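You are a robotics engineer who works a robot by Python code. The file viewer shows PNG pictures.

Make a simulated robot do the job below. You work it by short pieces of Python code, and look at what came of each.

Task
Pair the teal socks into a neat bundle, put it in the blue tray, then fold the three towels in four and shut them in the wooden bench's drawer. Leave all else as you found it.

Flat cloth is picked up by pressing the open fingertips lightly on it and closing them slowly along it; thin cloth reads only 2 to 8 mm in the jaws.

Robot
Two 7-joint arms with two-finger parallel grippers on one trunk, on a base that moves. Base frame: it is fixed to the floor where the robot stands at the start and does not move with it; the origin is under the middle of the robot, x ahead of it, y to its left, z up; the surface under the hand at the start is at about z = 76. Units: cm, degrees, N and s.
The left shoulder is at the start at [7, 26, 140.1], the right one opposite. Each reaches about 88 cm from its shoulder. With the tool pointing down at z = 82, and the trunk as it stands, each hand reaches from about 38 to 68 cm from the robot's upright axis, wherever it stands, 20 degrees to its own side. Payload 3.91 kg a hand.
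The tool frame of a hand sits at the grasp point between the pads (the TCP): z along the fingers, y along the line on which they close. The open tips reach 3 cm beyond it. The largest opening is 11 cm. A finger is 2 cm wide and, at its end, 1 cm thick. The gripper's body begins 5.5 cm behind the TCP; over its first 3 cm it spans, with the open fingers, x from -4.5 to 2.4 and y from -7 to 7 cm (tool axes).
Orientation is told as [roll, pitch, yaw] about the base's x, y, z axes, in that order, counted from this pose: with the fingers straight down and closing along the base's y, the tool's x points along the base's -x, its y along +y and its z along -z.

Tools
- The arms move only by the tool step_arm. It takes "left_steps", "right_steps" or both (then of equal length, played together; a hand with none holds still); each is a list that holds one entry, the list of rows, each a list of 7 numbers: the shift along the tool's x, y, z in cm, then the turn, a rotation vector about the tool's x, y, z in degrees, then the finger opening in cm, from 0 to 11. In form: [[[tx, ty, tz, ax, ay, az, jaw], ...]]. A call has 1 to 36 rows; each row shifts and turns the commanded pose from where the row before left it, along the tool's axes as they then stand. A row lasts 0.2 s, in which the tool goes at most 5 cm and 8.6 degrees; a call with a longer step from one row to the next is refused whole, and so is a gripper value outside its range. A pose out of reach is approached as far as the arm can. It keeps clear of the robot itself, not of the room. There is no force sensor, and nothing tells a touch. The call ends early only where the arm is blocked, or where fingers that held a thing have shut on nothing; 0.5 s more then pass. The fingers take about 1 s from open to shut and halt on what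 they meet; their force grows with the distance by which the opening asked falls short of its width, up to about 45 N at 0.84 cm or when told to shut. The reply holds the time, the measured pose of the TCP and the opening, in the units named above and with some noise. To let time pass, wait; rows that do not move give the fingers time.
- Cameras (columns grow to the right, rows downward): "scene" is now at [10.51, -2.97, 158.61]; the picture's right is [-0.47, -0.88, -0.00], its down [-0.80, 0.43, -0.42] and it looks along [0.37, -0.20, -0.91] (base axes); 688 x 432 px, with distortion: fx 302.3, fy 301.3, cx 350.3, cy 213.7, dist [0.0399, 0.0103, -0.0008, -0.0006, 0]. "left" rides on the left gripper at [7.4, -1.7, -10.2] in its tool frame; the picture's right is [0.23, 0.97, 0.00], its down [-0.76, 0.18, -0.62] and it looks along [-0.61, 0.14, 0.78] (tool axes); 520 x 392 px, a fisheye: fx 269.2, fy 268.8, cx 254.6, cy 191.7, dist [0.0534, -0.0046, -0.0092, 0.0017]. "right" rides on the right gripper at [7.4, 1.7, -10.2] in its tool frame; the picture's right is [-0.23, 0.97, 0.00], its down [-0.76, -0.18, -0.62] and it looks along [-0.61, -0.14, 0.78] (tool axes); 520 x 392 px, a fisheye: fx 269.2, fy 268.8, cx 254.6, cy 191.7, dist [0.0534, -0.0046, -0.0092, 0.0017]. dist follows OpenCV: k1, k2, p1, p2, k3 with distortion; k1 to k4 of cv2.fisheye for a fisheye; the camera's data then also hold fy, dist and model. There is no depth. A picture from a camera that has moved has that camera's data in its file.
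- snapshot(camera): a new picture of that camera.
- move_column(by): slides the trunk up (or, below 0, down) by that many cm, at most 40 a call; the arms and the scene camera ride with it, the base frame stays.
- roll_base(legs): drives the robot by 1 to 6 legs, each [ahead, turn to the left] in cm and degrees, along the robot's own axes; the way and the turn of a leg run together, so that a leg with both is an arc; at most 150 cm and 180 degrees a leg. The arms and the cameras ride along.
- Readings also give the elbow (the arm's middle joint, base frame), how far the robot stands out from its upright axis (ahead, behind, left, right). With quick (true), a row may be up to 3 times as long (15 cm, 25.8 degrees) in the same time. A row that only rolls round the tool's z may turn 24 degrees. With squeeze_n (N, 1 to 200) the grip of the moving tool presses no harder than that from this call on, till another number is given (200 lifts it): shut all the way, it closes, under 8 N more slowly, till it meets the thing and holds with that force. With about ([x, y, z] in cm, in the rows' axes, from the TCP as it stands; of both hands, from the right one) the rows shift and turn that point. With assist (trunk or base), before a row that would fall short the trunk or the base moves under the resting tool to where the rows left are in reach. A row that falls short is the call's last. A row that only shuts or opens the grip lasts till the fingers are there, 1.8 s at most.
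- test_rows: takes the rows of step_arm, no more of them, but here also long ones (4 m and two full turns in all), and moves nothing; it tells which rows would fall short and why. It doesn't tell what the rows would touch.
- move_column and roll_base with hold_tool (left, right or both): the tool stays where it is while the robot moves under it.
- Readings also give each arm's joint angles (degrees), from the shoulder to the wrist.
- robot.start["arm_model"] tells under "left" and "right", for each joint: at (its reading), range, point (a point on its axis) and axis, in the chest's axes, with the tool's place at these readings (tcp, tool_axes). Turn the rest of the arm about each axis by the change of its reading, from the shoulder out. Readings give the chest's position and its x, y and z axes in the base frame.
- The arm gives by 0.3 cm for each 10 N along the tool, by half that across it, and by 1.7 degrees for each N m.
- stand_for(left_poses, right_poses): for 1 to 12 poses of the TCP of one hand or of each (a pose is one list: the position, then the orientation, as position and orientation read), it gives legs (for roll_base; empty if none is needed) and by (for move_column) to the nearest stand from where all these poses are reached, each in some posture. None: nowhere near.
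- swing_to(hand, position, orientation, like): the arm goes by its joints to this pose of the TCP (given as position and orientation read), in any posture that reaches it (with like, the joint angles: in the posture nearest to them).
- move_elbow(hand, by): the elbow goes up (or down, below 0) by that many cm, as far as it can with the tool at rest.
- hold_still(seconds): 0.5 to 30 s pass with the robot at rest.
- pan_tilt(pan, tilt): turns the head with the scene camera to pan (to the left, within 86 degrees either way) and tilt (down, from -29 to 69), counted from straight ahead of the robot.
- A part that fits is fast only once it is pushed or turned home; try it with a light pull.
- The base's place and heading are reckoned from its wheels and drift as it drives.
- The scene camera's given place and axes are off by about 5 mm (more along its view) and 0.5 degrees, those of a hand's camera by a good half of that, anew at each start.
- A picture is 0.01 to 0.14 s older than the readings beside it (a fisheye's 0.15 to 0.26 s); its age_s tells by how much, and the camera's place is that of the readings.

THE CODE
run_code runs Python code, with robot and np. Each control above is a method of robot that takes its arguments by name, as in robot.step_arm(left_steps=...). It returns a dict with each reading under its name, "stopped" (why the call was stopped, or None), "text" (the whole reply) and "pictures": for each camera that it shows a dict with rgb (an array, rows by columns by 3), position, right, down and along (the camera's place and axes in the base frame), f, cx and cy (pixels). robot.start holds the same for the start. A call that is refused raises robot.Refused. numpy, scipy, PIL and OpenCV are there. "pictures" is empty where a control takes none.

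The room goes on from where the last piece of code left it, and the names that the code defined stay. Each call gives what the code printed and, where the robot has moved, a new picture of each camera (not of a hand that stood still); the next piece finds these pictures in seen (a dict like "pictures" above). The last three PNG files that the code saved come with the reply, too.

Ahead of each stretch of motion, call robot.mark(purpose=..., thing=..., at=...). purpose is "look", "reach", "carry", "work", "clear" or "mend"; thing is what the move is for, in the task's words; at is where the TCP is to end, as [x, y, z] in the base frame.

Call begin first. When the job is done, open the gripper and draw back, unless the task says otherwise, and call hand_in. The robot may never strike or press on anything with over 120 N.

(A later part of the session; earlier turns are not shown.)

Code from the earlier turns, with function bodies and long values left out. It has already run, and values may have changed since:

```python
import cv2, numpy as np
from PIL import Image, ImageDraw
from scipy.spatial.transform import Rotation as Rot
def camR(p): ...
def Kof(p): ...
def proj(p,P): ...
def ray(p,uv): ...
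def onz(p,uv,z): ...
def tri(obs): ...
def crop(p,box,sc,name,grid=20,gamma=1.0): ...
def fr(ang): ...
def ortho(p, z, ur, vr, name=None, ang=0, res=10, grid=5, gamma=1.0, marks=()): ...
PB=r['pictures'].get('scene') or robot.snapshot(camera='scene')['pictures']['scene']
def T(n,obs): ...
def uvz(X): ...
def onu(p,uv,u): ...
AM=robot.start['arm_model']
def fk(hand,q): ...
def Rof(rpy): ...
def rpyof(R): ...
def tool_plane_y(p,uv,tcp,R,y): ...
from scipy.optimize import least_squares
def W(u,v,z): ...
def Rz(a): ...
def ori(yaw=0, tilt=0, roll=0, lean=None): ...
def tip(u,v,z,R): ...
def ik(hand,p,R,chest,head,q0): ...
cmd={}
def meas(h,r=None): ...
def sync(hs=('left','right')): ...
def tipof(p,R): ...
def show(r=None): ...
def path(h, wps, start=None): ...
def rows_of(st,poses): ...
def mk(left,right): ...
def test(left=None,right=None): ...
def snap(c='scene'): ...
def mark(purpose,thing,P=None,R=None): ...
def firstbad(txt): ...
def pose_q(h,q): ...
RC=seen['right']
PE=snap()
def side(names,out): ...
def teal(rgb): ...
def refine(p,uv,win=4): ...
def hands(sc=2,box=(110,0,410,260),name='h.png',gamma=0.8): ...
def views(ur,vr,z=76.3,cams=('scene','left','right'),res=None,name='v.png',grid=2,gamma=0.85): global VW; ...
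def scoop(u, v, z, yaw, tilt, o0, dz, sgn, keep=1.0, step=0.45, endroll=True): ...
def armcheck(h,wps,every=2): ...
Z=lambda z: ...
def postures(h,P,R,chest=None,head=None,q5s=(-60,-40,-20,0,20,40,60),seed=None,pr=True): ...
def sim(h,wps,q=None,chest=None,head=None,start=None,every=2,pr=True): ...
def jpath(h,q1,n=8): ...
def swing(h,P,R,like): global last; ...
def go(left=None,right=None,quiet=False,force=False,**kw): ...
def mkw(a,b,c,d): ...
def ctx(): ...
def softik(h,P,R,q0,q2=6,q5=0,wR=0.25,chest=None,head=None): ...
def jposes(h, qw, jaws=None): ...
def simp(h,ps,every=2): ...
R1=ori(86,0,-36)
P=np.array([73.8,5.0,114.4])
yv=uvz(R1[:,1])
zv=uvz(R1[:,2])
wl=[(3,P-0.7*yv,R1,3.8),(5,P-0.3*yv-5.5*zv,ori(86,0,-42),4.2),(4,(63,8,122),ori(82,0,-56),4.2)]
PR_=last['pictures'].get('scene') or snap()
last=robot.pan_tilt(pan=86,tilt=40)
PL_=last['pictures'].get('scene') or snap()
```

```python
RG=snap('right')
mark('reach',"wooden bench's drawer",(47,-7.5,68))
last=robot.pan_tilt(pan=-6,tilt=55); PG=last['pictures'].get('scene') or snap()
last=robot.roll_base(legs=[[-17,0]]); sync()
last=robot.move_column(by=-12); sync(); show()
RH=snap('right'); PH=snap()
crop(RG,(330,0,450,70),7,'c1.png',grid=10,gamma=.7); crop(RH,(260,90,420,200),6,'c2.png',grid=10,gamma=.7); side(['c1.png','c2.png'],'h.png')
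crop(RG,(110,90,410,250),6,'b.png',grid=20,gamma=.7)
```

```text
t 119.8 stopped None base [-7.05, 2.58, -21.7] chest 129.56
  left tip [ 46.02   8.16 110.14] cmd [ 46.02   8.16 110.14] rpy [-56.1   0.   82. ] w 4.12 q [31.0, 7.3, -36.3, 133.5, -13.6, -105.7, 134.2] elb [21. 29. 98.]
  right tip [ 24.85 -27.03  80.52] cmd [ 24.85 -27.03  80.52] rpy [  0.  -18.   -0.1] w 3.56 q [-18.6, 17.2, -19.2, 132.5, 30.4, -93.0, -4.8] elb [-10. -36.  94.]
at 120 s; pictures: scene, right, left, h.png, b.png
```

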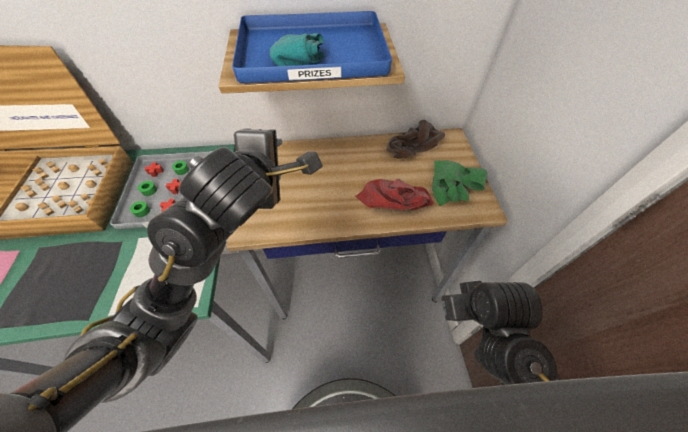

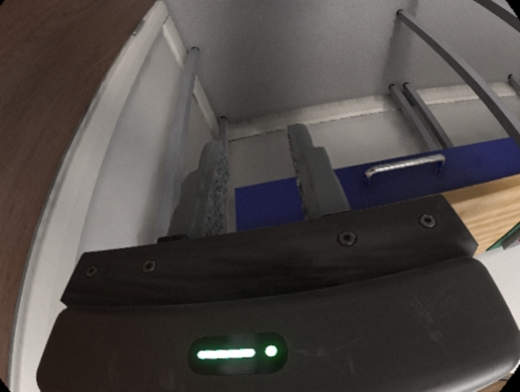

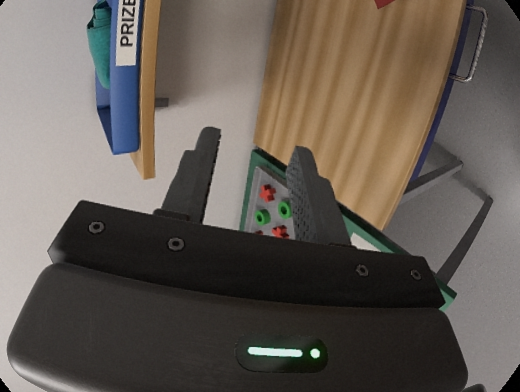

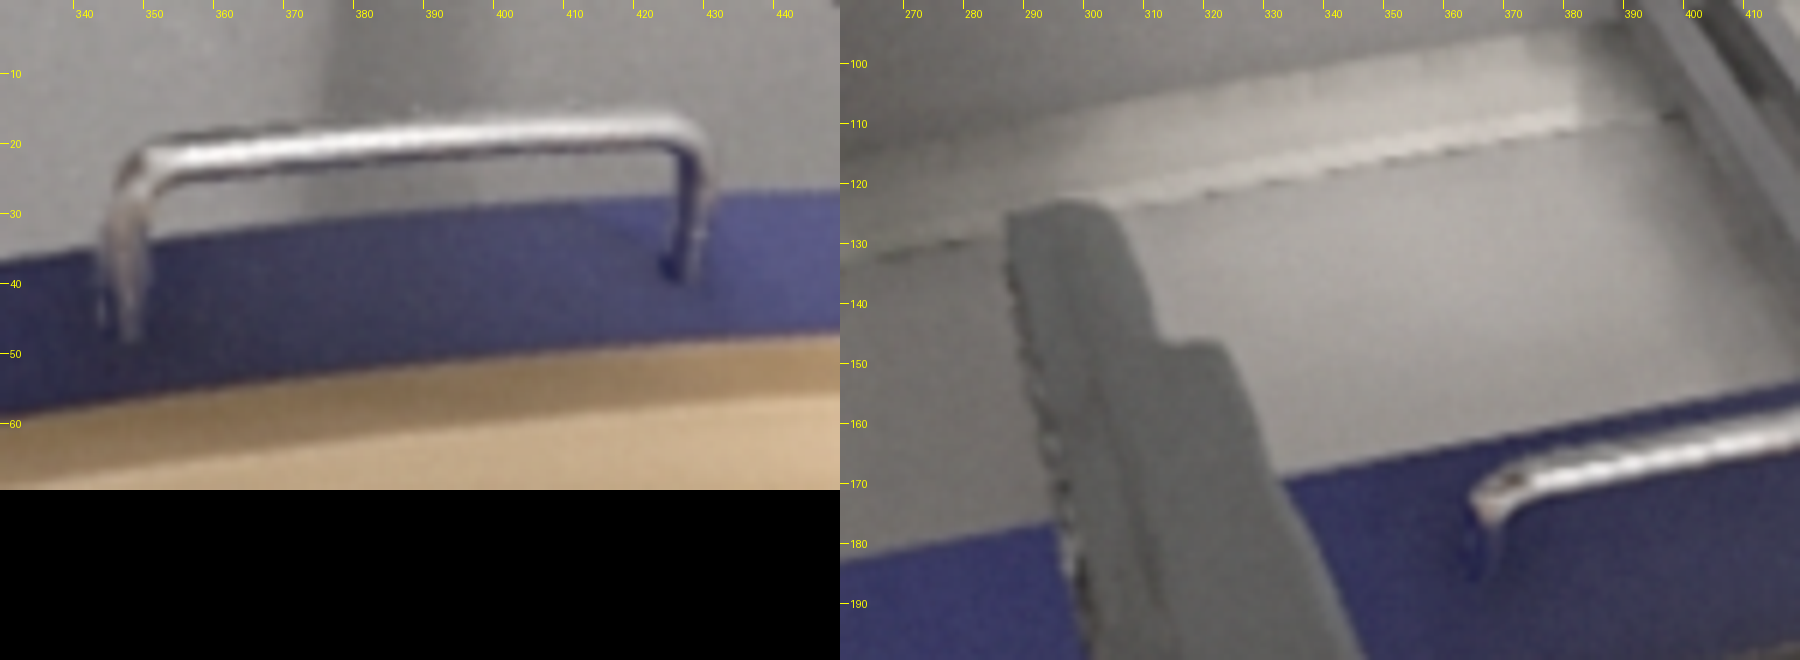

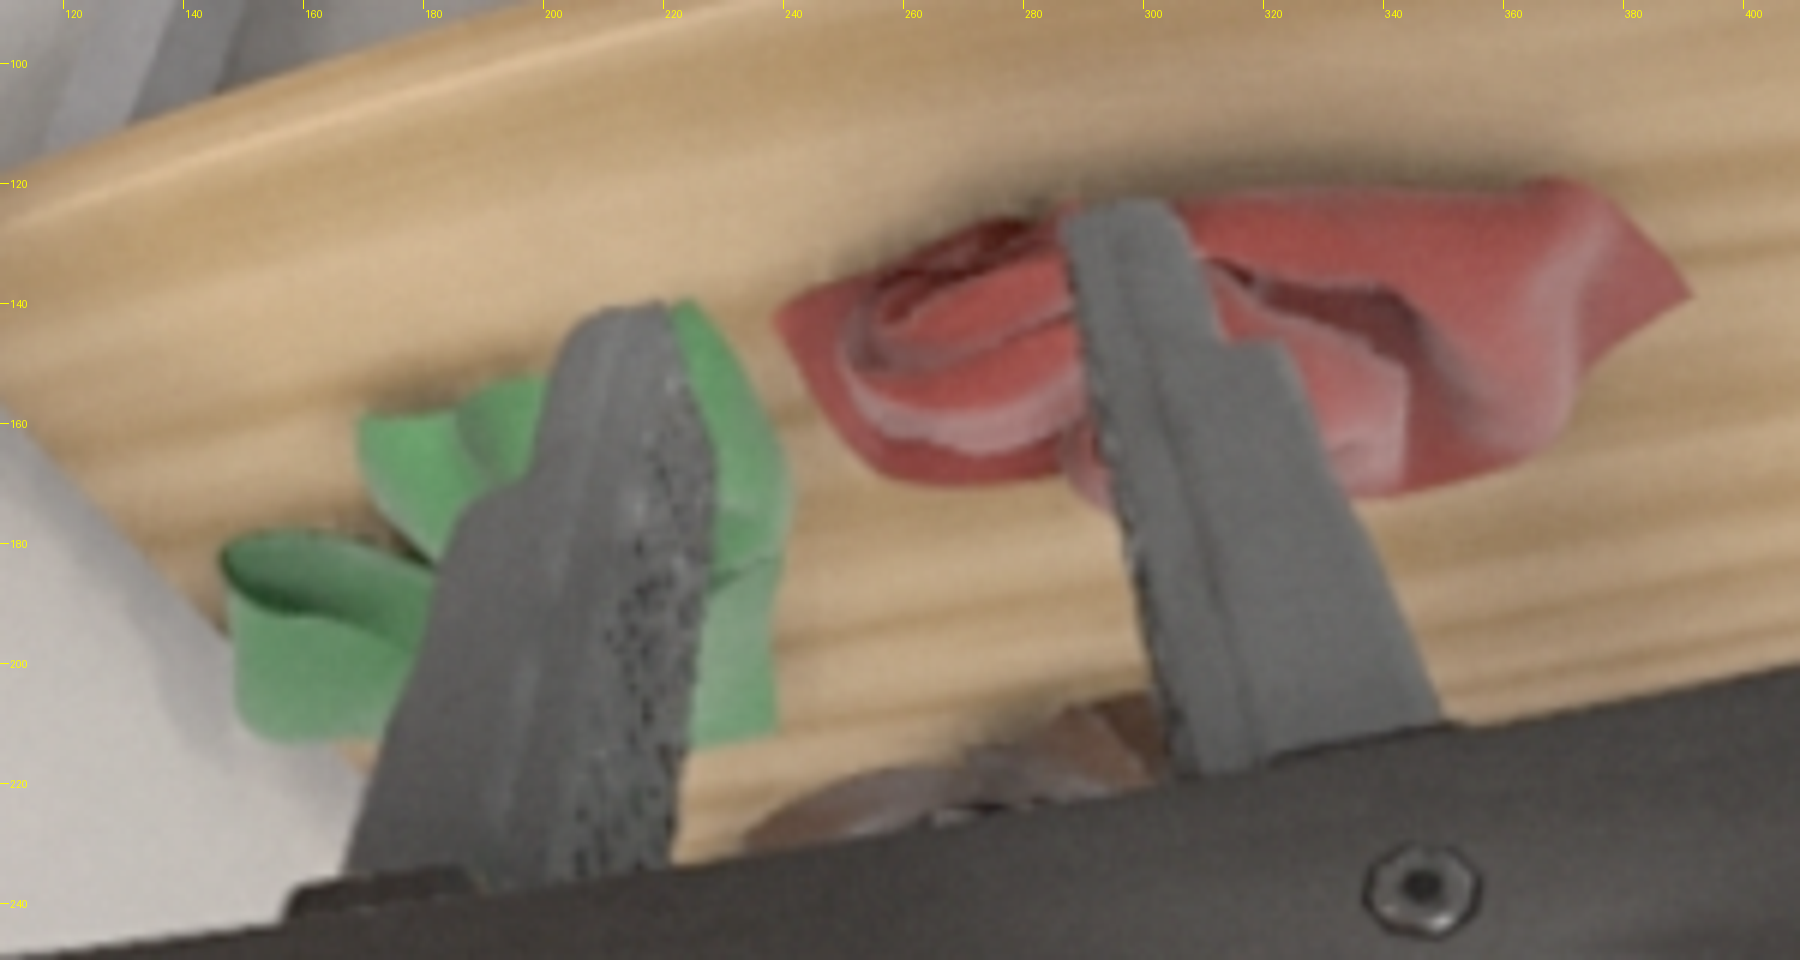

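```python
LH=snap('left')
T('hR',[(RG,(347.5,22.5)),(RH,(367,171)),(LH,(487,9))]); T('hL',[(RG,(428.5,18)),(RH,(443,156.5)),(LH,(469,80))])
T('hR',[(RG,(347.5,22.5)),(RH,(367,171))]); T('hL',[(RG,(428.5,18)),(RH,(443,156.5))])
T('rootR',[(RG,(347.5,46)),(RH,(366.5,184))])
crop(PG,(280,30,400,110),10,'a.png',grid=0,gamma=.7)
Rd=ori(90,0,-52); zv=uvz(Rd[:,2]); HB=np.array([46.0,-7.4,68.8])
wr=[(14,HB-4.5*zv+Z(0.5),Rd,3.6)]
print('right'); _=sim('right',wr+[(5,HB+1.7*zv,Rd,3.6),(2,None,None,0),(14,HB+1.7*zv-[27,0,0],Rd,0)],every=3)
RA=ori(0,25,0)
q=np.array(last['left_joint angles']); qw=[]
for n,P,R,q2,q5 in [(16,(50,6,90),ori(5,28,0),5,0)]:
    q=softik('left',P,R,q,q2,q5); qw.append((n,q))
ps=jposes('left',qw); simp('left',ps,4); test(ps,wr)
```

```text
hR [ 37.65 -30.24  68.58] uv 46.24 -13.93 [0.03, 0.23, 0.23]
hL [ 42.5  -18.37  68.42] uv 46.29 -1.11 [0.28, 0.13, 0.27]
hR [ 37.53 -30.35  68.79] uv 46.17 -14.09 [0.1, 0.1]
hL [ 42.61 -18.47  68.43] uv 46.42 -1.16 [0.17, 0.17]
rootR [ 40.95 -31.53  68.72] uv 49.78 -13.9 [0.11, 0.11]
right
  3 tip [ 26.4 -24.7  79.9] [-10.  33. -36. 130.   7. -88.  26.] 0.0 elb [ -4. -45.  97.] j5 [ 12. -28.  98.] j6 [ 18. -23. 100.]
  6 tip [ 30.2 -19.3  78.3] [ 23.  37. -73. 122. -26. -91.  66.] 0.0 elb [ 12. -46. 100.] j5 [ 20. -24.  98.] j6 [ 19. -17.  97.]
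  9 tip [ 35.1 -13.1  76. ] [  45.   23. -102.  107.  -37.  -90.   77.] 0.0 elb [ 24. -38. 104.] j5 [ 25. -16.  97.] j6 [ 21. -11.  92.]
  12 tip [39.9 -8.5 73.6] [  59.    8. -126.   93.  -35.  -82.   79.] 0.0 elb [ 31. -28. 108.] j5 [ 27. -10.  94.] j6 [23. -8. 88.]
  15 tip [43.7 -7.4 71.2] [  63.   -1. -141.   82.  -27.  -73.   78.] 0.0 elb [ 32. -23. 110.] j5 [29. -9. 92.] j6 [26. -7. 85.]
  18 tip [47.  -7.4 68.1] [  60.   -3. -145.   70.  -17.  -64.   71.] 0.0 elb [ 31. -22. 109.] j5 [ 31. -10.  89.] j6 [30. -7. 82.]
  21 tip [47.3 -7.4 67.8] [  60.   -3. -145.   69.  -16.  -63.   70.] 0.0 elb [ 30. -22. 108.] j5 [ 31. -10.  89.] j6 [30. -7. 81.]
  24 tip [44.2 -7.4 67.8] [  59.   -2. -144.   74.  -16.  -69.   70.] 0.0 elb [ 30. -23. 108.] j5 [ 29. -10.  88.] j6 [27. -7. 81.]
  27 tip [36.7 -7.4 67.8] [  55.   -1. -143.   83.  -18.  -81.   71.] 0.0 elb [ 29. -23. 106.] j5 [ 23. -10.  88.] j6 [19. -7. 81.]
  30 tip [28.2 -7.4 67.8] [  49.   -1. -144.   90.  -18.  -93.   72.] 0.0 elb [ 26. -24. 103.] j5 [ 16. -10.  87.] j6 [11. -7. 81.]
  33 tip [21.8 -7.4 67.8] [  43.   -2. -145.   93.  -18. -102.   73.] 0.0 elb [ 23. -23. 100.] j5 [ 10. -10.  86.] j6 [ 5. -7. 81.]
  35 tip [20.3 -7.4 67.8] [  42.   -2. -145.   93.  -19. -103.   73.] 0.0 elb [ 22. -23. 100.] j5 [  9. -10.  86.] j6 [ 3. -7. 81.]
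  4 tip [ 47.2   7.4 107.2] dir [ 0.78 -0.1  -0.62] y [-0.57  0.3  -0.76] [  30.    6.  -36.  128.  -13. -104.  121.] 0.0 elb [20. 28. 98.] j6 [ 30.  10. 121.]
  8 tip [ 49.1   6.2 100.4] dir [ 0.67 -0.05 -0.74] y [-0.5   0.71 -0.49] [  28.    2.  -34.  116.  -18. -102.   95.] 0.0 elb [19. 26. 97.] j6 [ 34.   7. 117.]
  12 tip [50.   5.8 93.3] dir [ 0.55  0.02 -0.84] y [-0.25  0.96 -0.14] [  27.   -0.  -32.  103.  -26. -100.   74.] 0.0 elb [19. 24. 97.] j6 [ 38.   5. 112.]
  16 tip [50.  6. 90.] dir [ 0.5   0.05 -0.87] y [-0.09  1.    0.01] [ 27.  -1. -32.  98. -30. -99.  66.] 0.0 elb [19. 24. 97.] j6 [ 39.   5. 109.]
left_steps 16 max step 1.9 7.9
right_steps 16 max step 2.9 8.45
every row is in reach
at 120 s; pictures: scene, a.png
```

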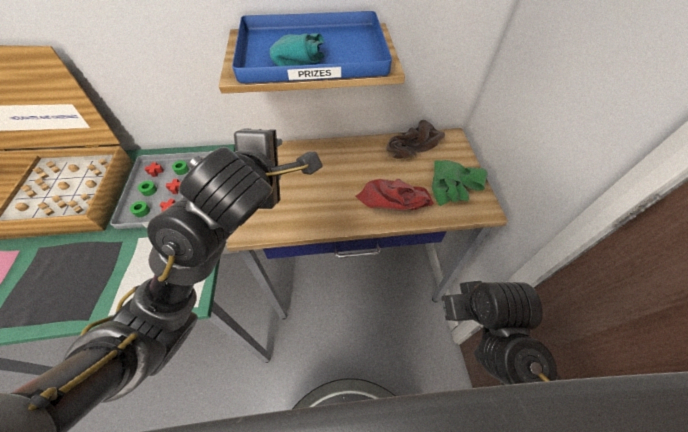

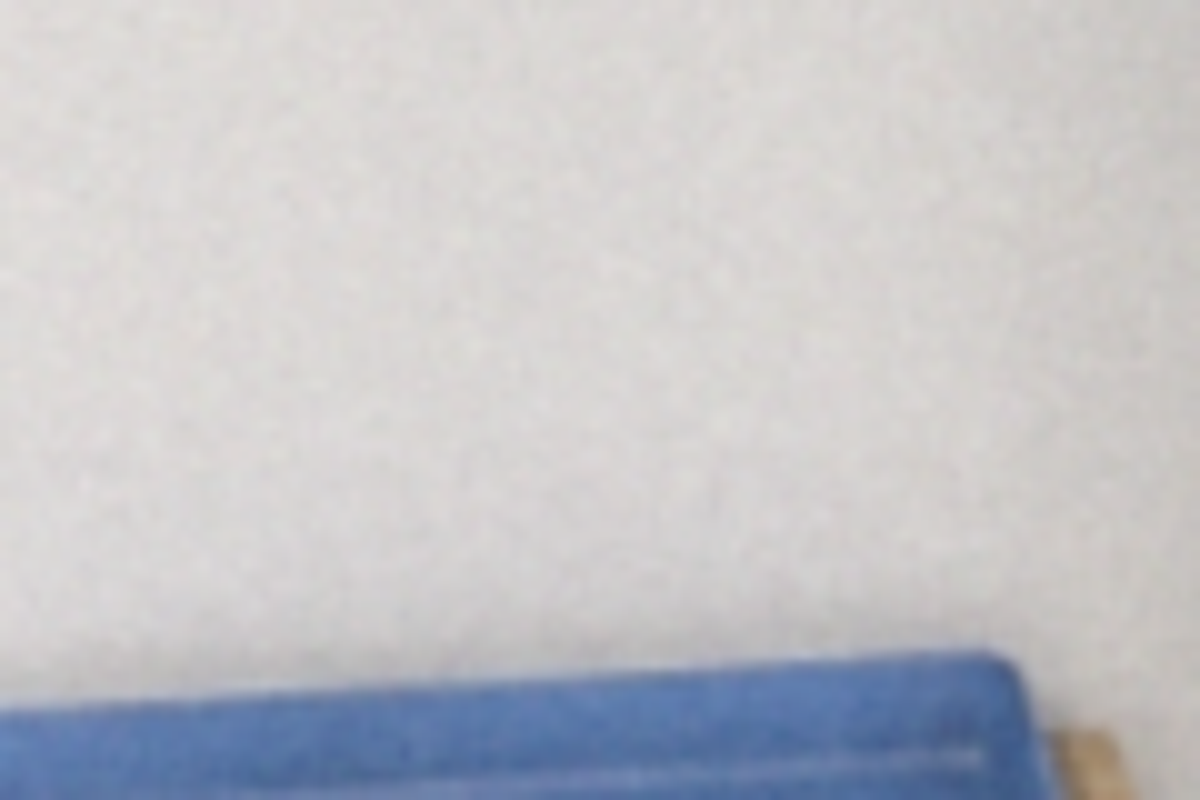

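```python
HB=np.array([46.2,-7.6,68.65]); Rd=ori(90,0,-48); zv=uvz(Rd[:,2])
qs=postures('right',HB-4*zv+Z(0.4),Rd,q5s=(-20,0,20,30,40,50),seed=[10,5,-20,70,20,-30,90])
```

```text
[  61.    6. -133.   86.  -20.  -72.   62.] elb [ 31. -27. 110.] j5 [ 29. -11.  93.] j6 [27. -8. 86.]
   [  56.   11. -127.   87.    0.  -73.   36.] elb [ 29. -31. 107.] j5 [ 28. -14.  91.] j6 [27. -8. 86.]
   [  49.   15. -120.   86.   20.  -72.   11.] elb [ 26. -33. 104.] j5 [ 26. -15.  89.] j6 [27. -8. 86.]
   [  44.   16. -115.   85.   30.  -70.   -4.] elb [ 24. -33. 102.] j5 [ 25. -15.  88.] j6 [27. -8. 86.]
at 120 s; pictures: none, as the robot has not moved
```

```python
def hardik(h,P,R,q2=5,seeds=None,chest=None,head=None,pr=True):
    ch,hd=ctx(); ch=ch if chest is None else chest; hd=hd if head is None else head
    Rb=Rz(hd); pc=Rb.T@(tip(*P,R)-ch); Rc=Rb.T@R; rg=np.array(AM[h]['range']); out=[]
    def f(q):
        a,b,_,_=fk(h,q); return np.r_[a-pc,30*Rot.from_matrix(b@Rc.T).as_rotvec(),0.004*(q[1]-q2),0.001*q[2],0.001*q[4]]
    for sd in seeds or [[10,q2,-20,80,s5,-50,s7] for s5 in (-40,40) for s7 in (-100,0,100)]:
        s=least_squares(f,np.clip(np.array(sd,float),rg[:,0]+3,rg[:,1]-3),bounds=(rg[:,0]+2,rg[:,1]-2))
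        if np.linalg.norm(s.fun[:6])<0.2 and not any(np.abs(s.x-o[1]).max()<4 for o in out): out.append((s.cost,s.x))
    out=[x for c,x in sorted(out,key=lambda t:t[0])]
    if pr:
        for qq in out:
            pts=fk(h,qq)[2]@Rb.T+ch; print('  ',qq.round(0),'elb',uvz(pts[3]).round(0),'j5',uvz(pts[4]).round(0),'j6',uvz(pts[5]).round(0))
    return out
for yaw in (90,-90):
    print(yaw); hardik('right',HB-4*zv+Z(0.4),ori(yaw,0,-48*np.sign(yaw)),q2=0)
```

```text
90
   [ -2.  -5. -34.  84.  36. -36. -93.] elb [  1. -21.  92.] j5 [19. -7. 87.] j6 [27. -8. 86.]
   [  57.   10. -128.   87.   -4.  -73.   41.] elb [ 30. -30. 108.] j5 [ 28. -13.  92.] j6 [27. -8. 86.]
-90
   [ -2.  -5. -34.  84.  36. -36.  87.] elb [  1. -21.  92.] j5 [19. -7. 87.] j6 [27. -8. 86.]
   [  57.   10. -128.   87.   -4.  -73. -139.] elb [ 30. -30. 108.] j5 [ 28. -13.  92.] j6 [27. -8. 86.]
at 120 s; pictures: none, as the robot has not moved
```

```python
def runsim(h,ps,q=None):
    q=np.array(last[h+'_joint angles']) if q is None else q; ch,hd=ctx(); out=[]
    for p,R,j in ps:
        q,e,pts=ik(h,p,R,ch,hd,q); out.append(np.r_[q,e,uvz(pts[3]),uvz(pts[5]),tipof(p,R)])
    return np.array(out)
def summ(h,ps,q=None):
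    if len(ps[0])==4: ps=path(h,ps)
    o=runsim(h,ps,q); print(h,'n',len(ps),'err',o[:,7].max().round(2),'qend',o[-1,:7].round(0),'\n   qmin',o[:,:7].min(0).round(0),'qmax',o[:,:7].max(0).round(0),'maxdq',np.abs(np.diff(o[:,:7],axis=0)).max().round(0) if len(o)>1 else 0,'\n   elb',o[:,8:11].min(0).round(0),o[:,8:11].max(0).round(0),'j6',o[:,11:14].min(0).round(0),o[:,11:14].max(0).round(0),'tip',o[:,14:].min(0).round(1),o[:,14:].max(0).round(1)); return o
qr=hardik('right',HB-4*zv+Z(0.4),Rd,q2=12,seeds=[[-2,0,-34,84,36,-36,-93]])[0]
pr_=jposes('right',[(17,qr)],[3.8]); summ('right',pr_)
ql=softik('left',(52,5,90),ori(0,30,0),np.array([10,0,-25,100,-10,-80,20.]),3,-10)
pl_=jposes('left',[(17,ql)],[3.6]); summ('left',pl_); r=test(pl_,pr_)
```

```text
[  5.   3. -51.  84.  43. -42. -79.] elb [  4. -26.  92.] j5 [19. -9. 86.] j6 [27. -8. 86.]
right n 17 err 0.0 qend [ 20.  13. -78.  83.  47. -55. -54.] 
   qmin [-19.  13. -78.  83.  25. -92. -54.] qmax [ 20.  20. -19. 132.  47. -55.  -6.] maxdq 7.0 
   elb [-10. -36.  93.] [ 12. -32.  94.] j6 [ 18. -27.  86.] [ 27.  -8. 101.] tip [ 25.1 -26.8  71.6] [43.2 -7.6 80.3]
left n 17 err 0.0 qend [ 30.  -1. -32.  94. -34. -93.  66.] 
   qmin [  29.   -1.  -37.   94.  -34. -105.   66.] qmax [ 31.   7. -32. 133. -14. -93. 133.] maxdq 6.0 
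   elb [19. 24. 98.] [20. 29. 98.] j6 [ 28.   5. 109.] [ 40.  11. 122.] tip [46.1  5.  90. ] [ 52.    8.1 110. ]
left_steps 17 max step 1.86 7.74
right_steps 17 max step 2.52 8.49
every row is in reach
at 120 s; pictures: scene
```

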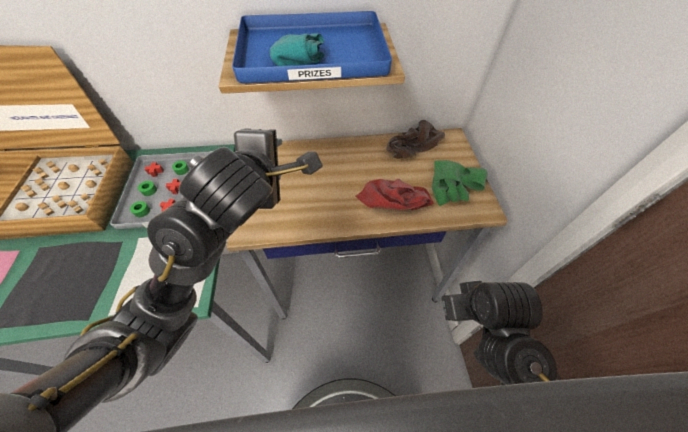

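```python
mark('reach',"wooden bench's drawer",HB+1.5*zv,Rd)
go(pl_,pr_)
RI=snap('right')
im=Image.fromarray(RI['rgb']).resize((1040,784),Image.BICUBIC); d=ImageDraw.Draw(im)
for v_ in np.linspace(-13.5,-1.5,7):
    x,y=(proj(RI,W(46.2,v_,68.65))[0]+.5)*2; d.ellipse([x-3,y-3,x+3,y+3],fill='red')
im.save('a.png')
crop(snap('scene'),(250,10,350,80),12,'b.png',grid=0,gamma=.7)
```

```text
t 123.6 stopped None base [-7.05, 2.58, -21.7] chest 129.58
  left tip [52.    5.01 89.92] cmd [52.  5. 90.] rpy [  0.6 -31.8   0.3] w 3.53 q [29.5, 0.2, -33.0, 94.6, -30.6, -93.4, 63.7] elb [20. 24. 98.]
  right tip [43.24 -7.7  71.65] cmd [43.23 -7.6  71.73] rpy [-48.2   0.2  89.8] w 3.86 q [22.3, 13.7, -83.2, 82.3, 47.6, -56.4, -49.5] elb [ 14. -32.  95.]
at 124 s; pictures: scene, right, left, a.png, b.png
```

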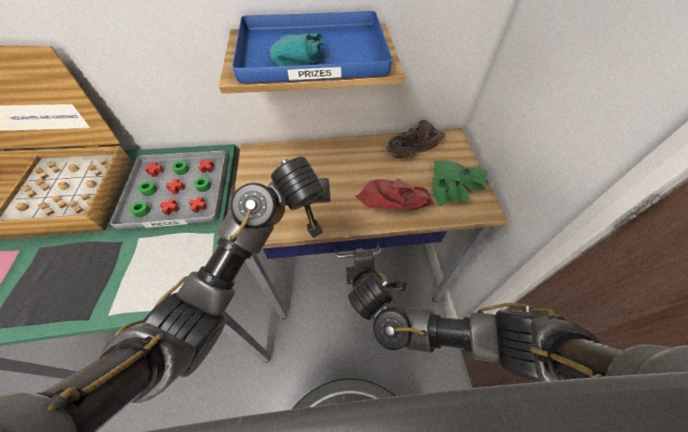

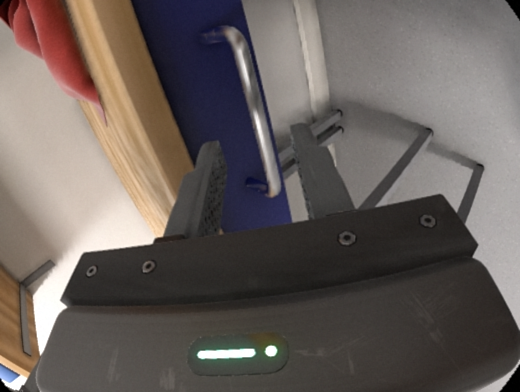

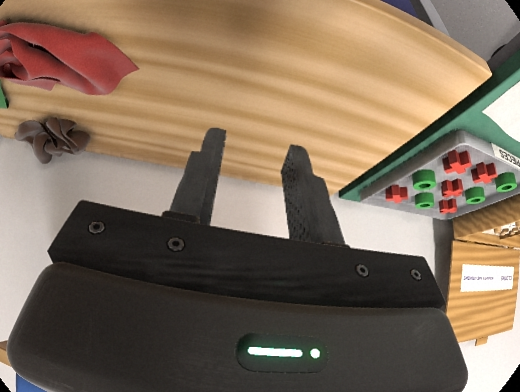

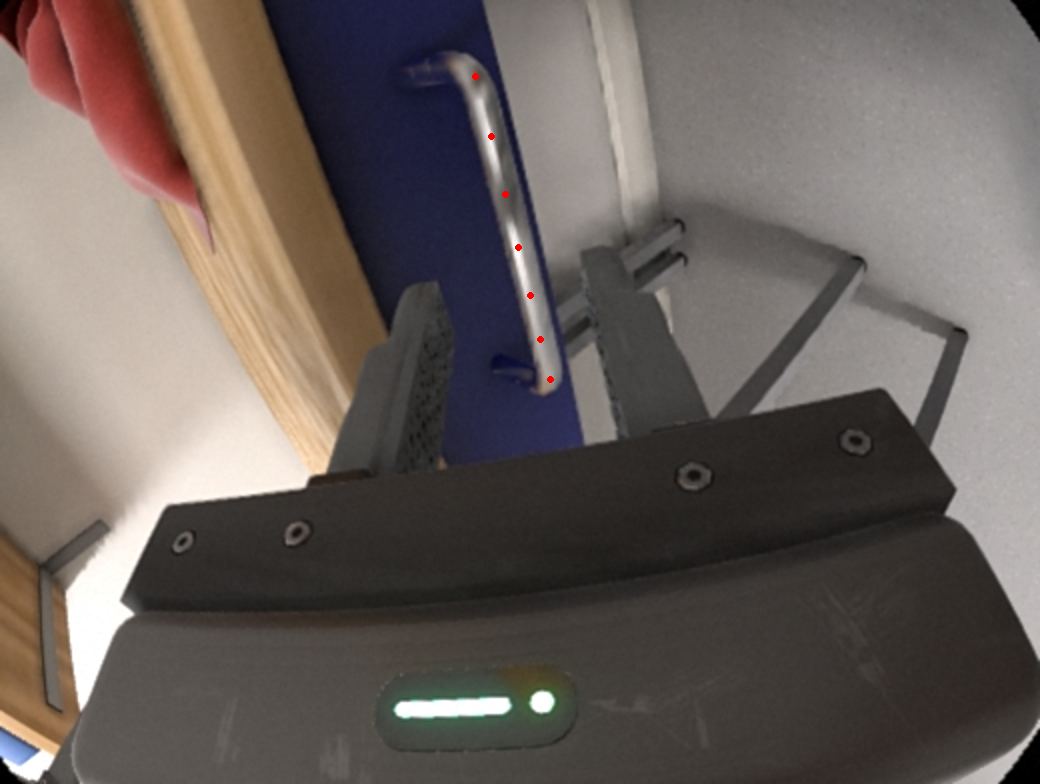

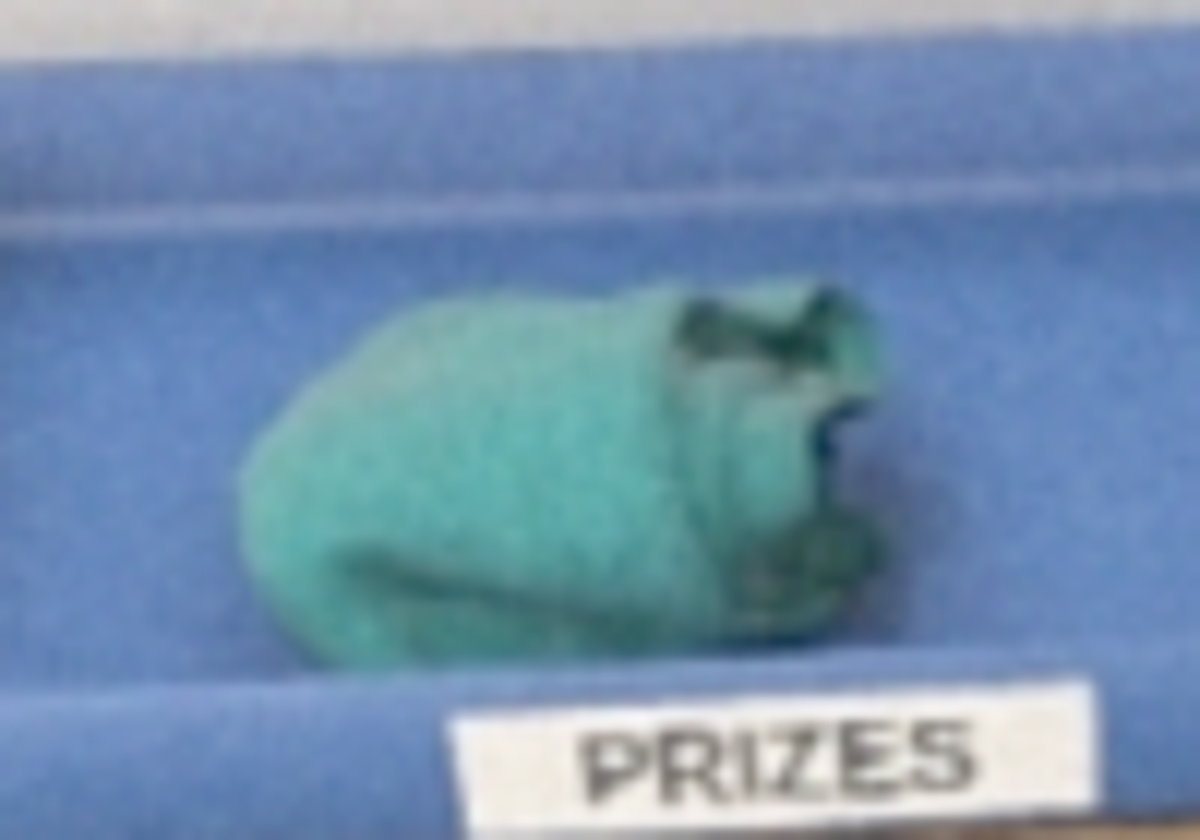

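```python
G=HB+1.6*zv
go(None,[(5,G,Rd,3.0),(1,None,None,0.0)],squeeze_n=200)
mark('work',"wooden bench's drawer",G-[12,0,0],Rd)
R2=ori(90,0,-42); G2=HB-[13,0,0]+1.6*uvz(R2[:,2])
wr=[(11,G2,R2,0)]; summ('right',wr); go(None,wr)
```

```text
t 125.7 stopped None base [-7.05, 2.58, -21.7] chest 129.58
  left tip [52.    5.01 89.93] cmd [52.  5. 90.] rpy [  0.5 -31.8   0.4] w 3.53 q [29.5, 0.2, -33.0, 94.6, -30.5, -93.4, 63.8] elb [20. 24. 98.]
  right tip [47.55 -7.69 67.57] cmd [47.39 -7.6  67.58] rpy [-48.1   0.4  90.2] w 0.95 q [23.1, 9.4, -76.3, 66.9, 33.2, -46.7, -40.4] elb [ 15. -29.  95.]
right n 11 err 0.0 qend [ 15.  14. -87.  85.  54. -57. -52.] 
   qmin [ 15.  10. -87.  68.  34. -57. -52.] qmax [ 23.  14. -76.  85.  54. -47. -40.] maxdq 3.0 
   elb [  9. -32.  94.] [ 14. -30.  95.] j6 [20. -8. 82.] [31. -8. 84.] tip [34.3 -7.6 67.5] [47.1 -7.6 67.6]
t 128.3 stopped None base [-7.05, 2.58, -21.7] chest 129.58
  left tip [51.99  4.98 89.93] cmd [52.  5. 90.] rpy [  0.5 -31.8   0.4] w 3.53 q [29.5, 0.2, -33.0, 94.6, -30.5, -93.4, 63.8] elb [20. 24. 98.]
  right tip [34.49 -7.84 67.43] cmd [34.27 -7.6  67.46] rpy [-42.4   0.6  90.2] w 0.95 q [15.9, 14.4, -88.2, 84.3, 54.3, -57.3, -51.9] elb [  9. -32.  94.]
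at 128 s; pictures: scene, right
```

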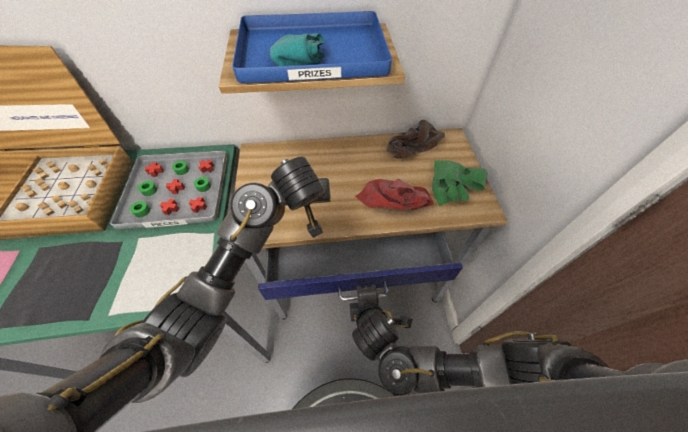

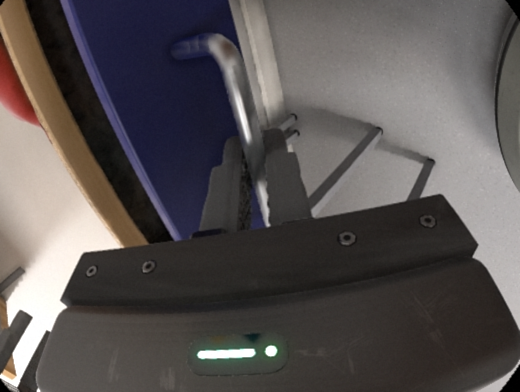

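```python
R2=ori(90,0,-30); G2=HB-[22,0,0]+1.6*uvz(R2[:,2]); R3=ori(90,0,-26); G3=HB-[25,0,0]+1.6*uvz(R3[:,2])
wr=[(7,G2,R2,0),(5,G3,R3,0)]; summ('right',wr)
mark('work',"wooden bench's drawer",G3,R3)
go(None,wr)
views((10,60),(-45,30),z=73.5,cams=('scene',),grid=5,gamma=.6)
```

```text
right n 12 err 0.0 qend [ 11.  16. -95.  98.  66. -72. -60.] 
   qmin [ 11.  15. -95.  86.  54. -72. -60.] qmax [ 15.  16. -88.  98.  67. -59. -52.] maxdq 2.0 
   elb [  6. -34.  93.] [  9. -33.  94.] j6 [12. -8. 84.] [19. -8. 87.] tip [21.9 -7.6 67.2] [33.9 -7.6 67.5]
t 131.2 stopped None base [-7.05, 2.58, -21.7] chest 129.57
  left tip [52.01  4.93 89.89] cmd [52.  5. 90.] rpy [  0.6 -31.8   0.4] w 3.53 q [29.5, 0.2, -33.1, 94.5, -30.5, -93.4, 63.8] elb [20. 24. 98.]
  right tip [22.12 -7.98 67.15] cmd [21.9  -7.6  67.21] rpy [-26.5   0.8  90.4] w 0.95 q [11.3, 16.1, -94.9, 97.1, 67.5, -72.1, -62.1] elb [  6. -34.  93.]
at 131 s; pictures: scene, right, v.png
```

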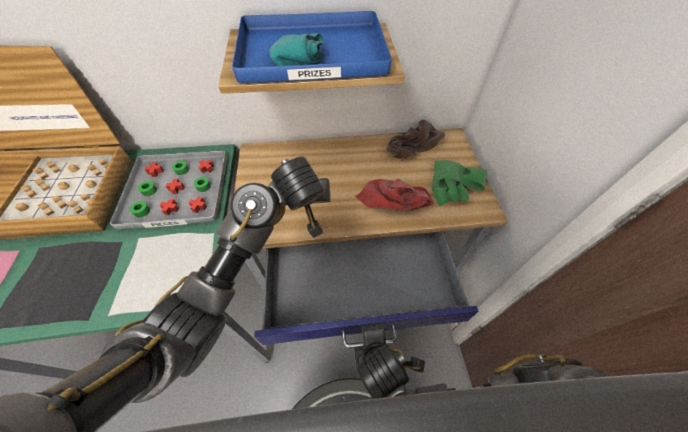

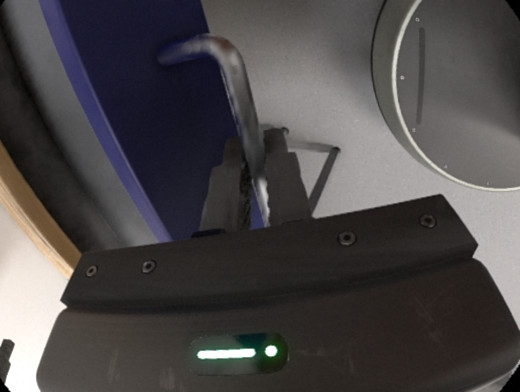

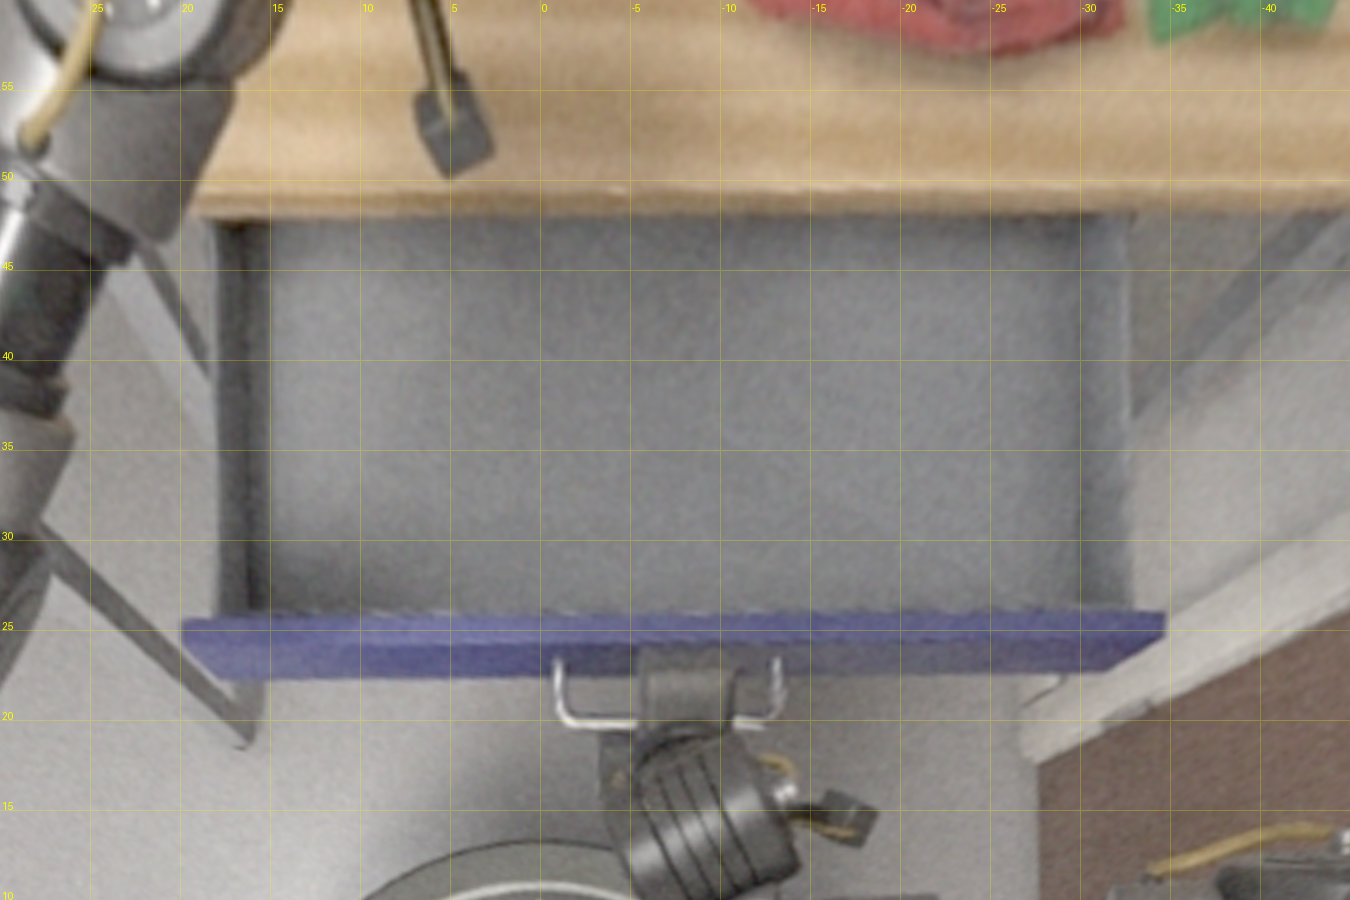

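```python
R3=ori(90,0,-23); G3=HB-[28,0,0]+1.6*uvz(R3[:,2])
wr=[(6,G3,R3,0)]; summ('right',wr)
go(None,wr)
```

```text
right n 6 err 0.0 qend [ 10.  16. -98.  99.  73. -75. -64.] 
   qmin [ 10.  16. -98.  98.  67. -75. -64.] qmax [ 11.  16. -94.  99.  73. -72. -61.] maxdq 2.0 
   elb [  6. -34.  93.] [  6. -33.  93.] j6 [10. -8. 87.] [12. -8. 87.] tip [18.8 -7.6 67.2] [21.7 -7.6 67.2]
t 132.7 stopped None base [-7.01, 2.56, -21.7] chest 129.58
  left tip [52.38  4.96 89.66] cmd [52.  5. 90.] rpy [  0.6 -31.6   0.4] w 3.53 q [29.5, 0.2, -33.0, 94.5, -30.5, -93.4, 63.8] elb [20. 24. 98.]
  right tip [20.82 -8.   67.12] cmd [18.83 -7.6  67.18] rpy [-24.4   0.8  90.2] w 0.95 q [12.0, 16.0, -98.0, 98.2, 70.8, -74.5, -62.6] elb [  6. -34.  93.]
at 133 s; pictures: scene, right, left
```

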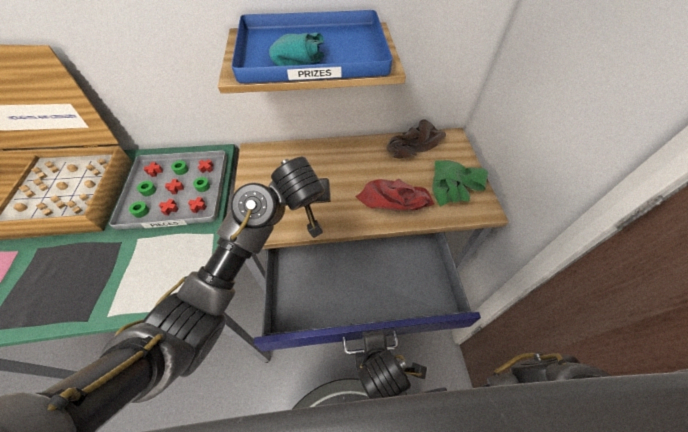

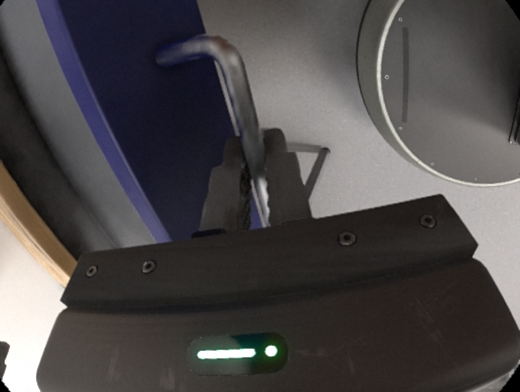

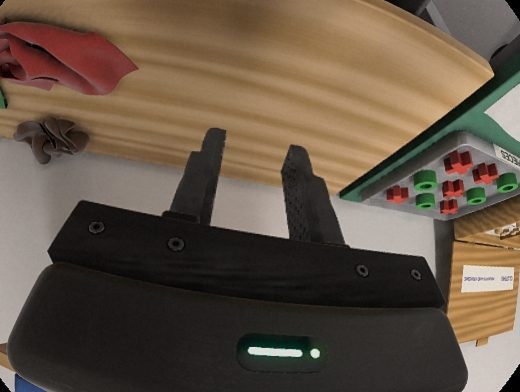

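```python
mark('clear',"wooden bench's drawer",(17,-8,77),R3)
print(last['text'][-600:])
sync(('right',))
go(None,[(1,tipof(*cmd['right'][:2])+[0.15,0,0],None,0.0)])
```

```text
3.0, 94.5, -30.5, -93.4, 63.8]
left_elbow: [27.7, 15.1, 97.9]
right_position: [15.17, -14.72, 69.85]
right_orientation: [-24.4, 0.8, 68.2]
right_width: 0.95
right_joint angles: [12.0, 16.0, -98.0, 98.2, 70.8, -74.5, -62.6]
right_elbow: [-6.6, -33.5, 93.1]
right joints allow a turn about the tool's z of: [190.0, -300.0]
trunk travel left (down, up): [-80.6, 13.4]
robot x, y, heading: [-7.01, 2.56, -21.7]
stands out: [61.0, 28.0, 33.0, 40.0]
chest position: [-6.92, 2.65, 129.58]
chest axes: [[0.9273, -0.3743, -0.0043], [0.3743, 0.9273, 0.0004], [0.0038, -0.002, 1.0]]
head pan, tilt: [-5.9, 55.0]
t 133.1 stopped None base [-7.04, 2.58, -21.7] chest 129.59
  left tip [52.29  4.93 89.69] cmd [52.  5. 90.] rpy [  0.6 -31.6   0.4] w 3.53 q [29.5, 0.2, -33.1, 94.5, -30.5, -93.4, 63.8] elb [20. 24. 98.]
  right tip [20.81 -7.99 67.12] cmd [20.97 -8.   67.12] rpy [-24.3   0.7  90.3] w 0.95 q [11.9, 16.1, -97.5, 98.3, 70.0, -74.4, -62.3] elb [  6. -34.  93.]
at 133 s; pictures: scene
```

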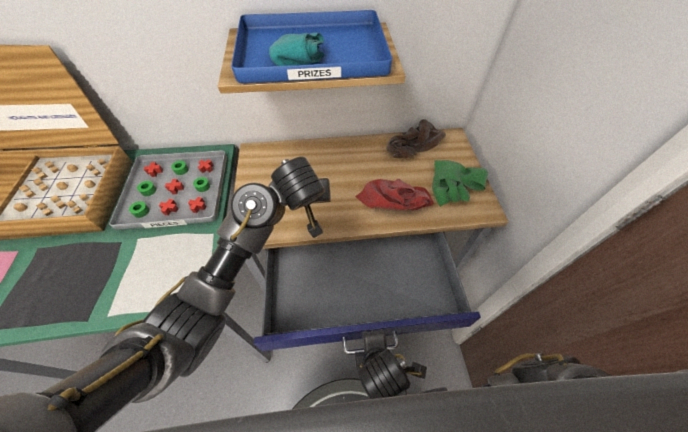

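```python
go(None,[(2,tipof(*cmd['right'][:2])+[0.6,0,0],None,0.0)]); print(last['chest axes'])
```

```text
t 133.7 stopped None base [-7.07, 2.58, -21.7] chest 129.59
  left tip [52.14  4.91 89.79] cmd [52.  5. 90.] rpy [  0.6 -31.7   0.3] w 3.53 q [29.5, 0.2, -33.1, 94.5, -30.5, -93.4, 63.8] elb [20. 24. 98.]
  right tip [20.8  -7.99 67.12] cmd [21.57 -8.   67.12] rpy [-24.1   0.7  90.3] w 0.95 q [11.5, 16.3, -96.2, 98.4, 68.1, -74.5, -61.7] elb [  6. -34.  93.]
[[0.9272, -0.3747, -0.0022], [0.3747, 0.9272, 0.0006], [0.0018, -0.0014, 1.0]]
at 134 s; pictures: scene
```

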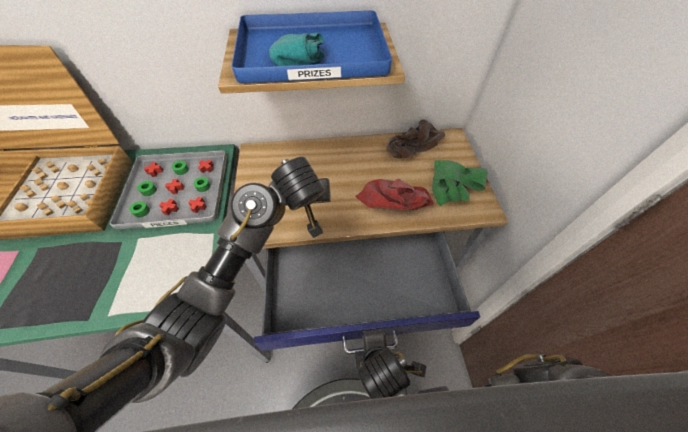

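```python
P=tipof(*cmd['right'][:2])+[0.65,0,0]; R3=cmd['right'][1]; zv=uvz(R3[:,2])
go(None,[(2,P,None,0.0),(2,None,None,2.8),(5,P-7*zv,None,3.0)]); print(last['chest axes'])
sync(('right',))
crop(snap('left'),(0,0,180,180),8,'a.png',grid=10,gamma=.7)
```

```text
t 136.5 stopped None base [-7.05, 2.58, -21.7] chest 129.63
  left tip [52.01  4.99 89.93] cmd [52.  5. 90.] rpy [  0.5 -31.8  -0.1] w 3.53 q [29.3, 0.1, -32.6, 94.6, -30.8, -93.2, 63.3] elb [20. 24. 98.]
  right tip [17.56 -7.73 73.51] cmd [19.33 -7.92 73.49] rpy [-23.   -0.2  90.1] w 2.83 q [46.0, 5.2, -147.2, 114.4, 74.9, -98.2, -17.0] elb [ 24. -28. 102.]
[[0.9272, -0.3746, -0.0003], [0.3746, 0.9272, 0.0001], [0.0002, -0.0002, 1.0]]
at 136 s; pictures: scene, right, a.png
```

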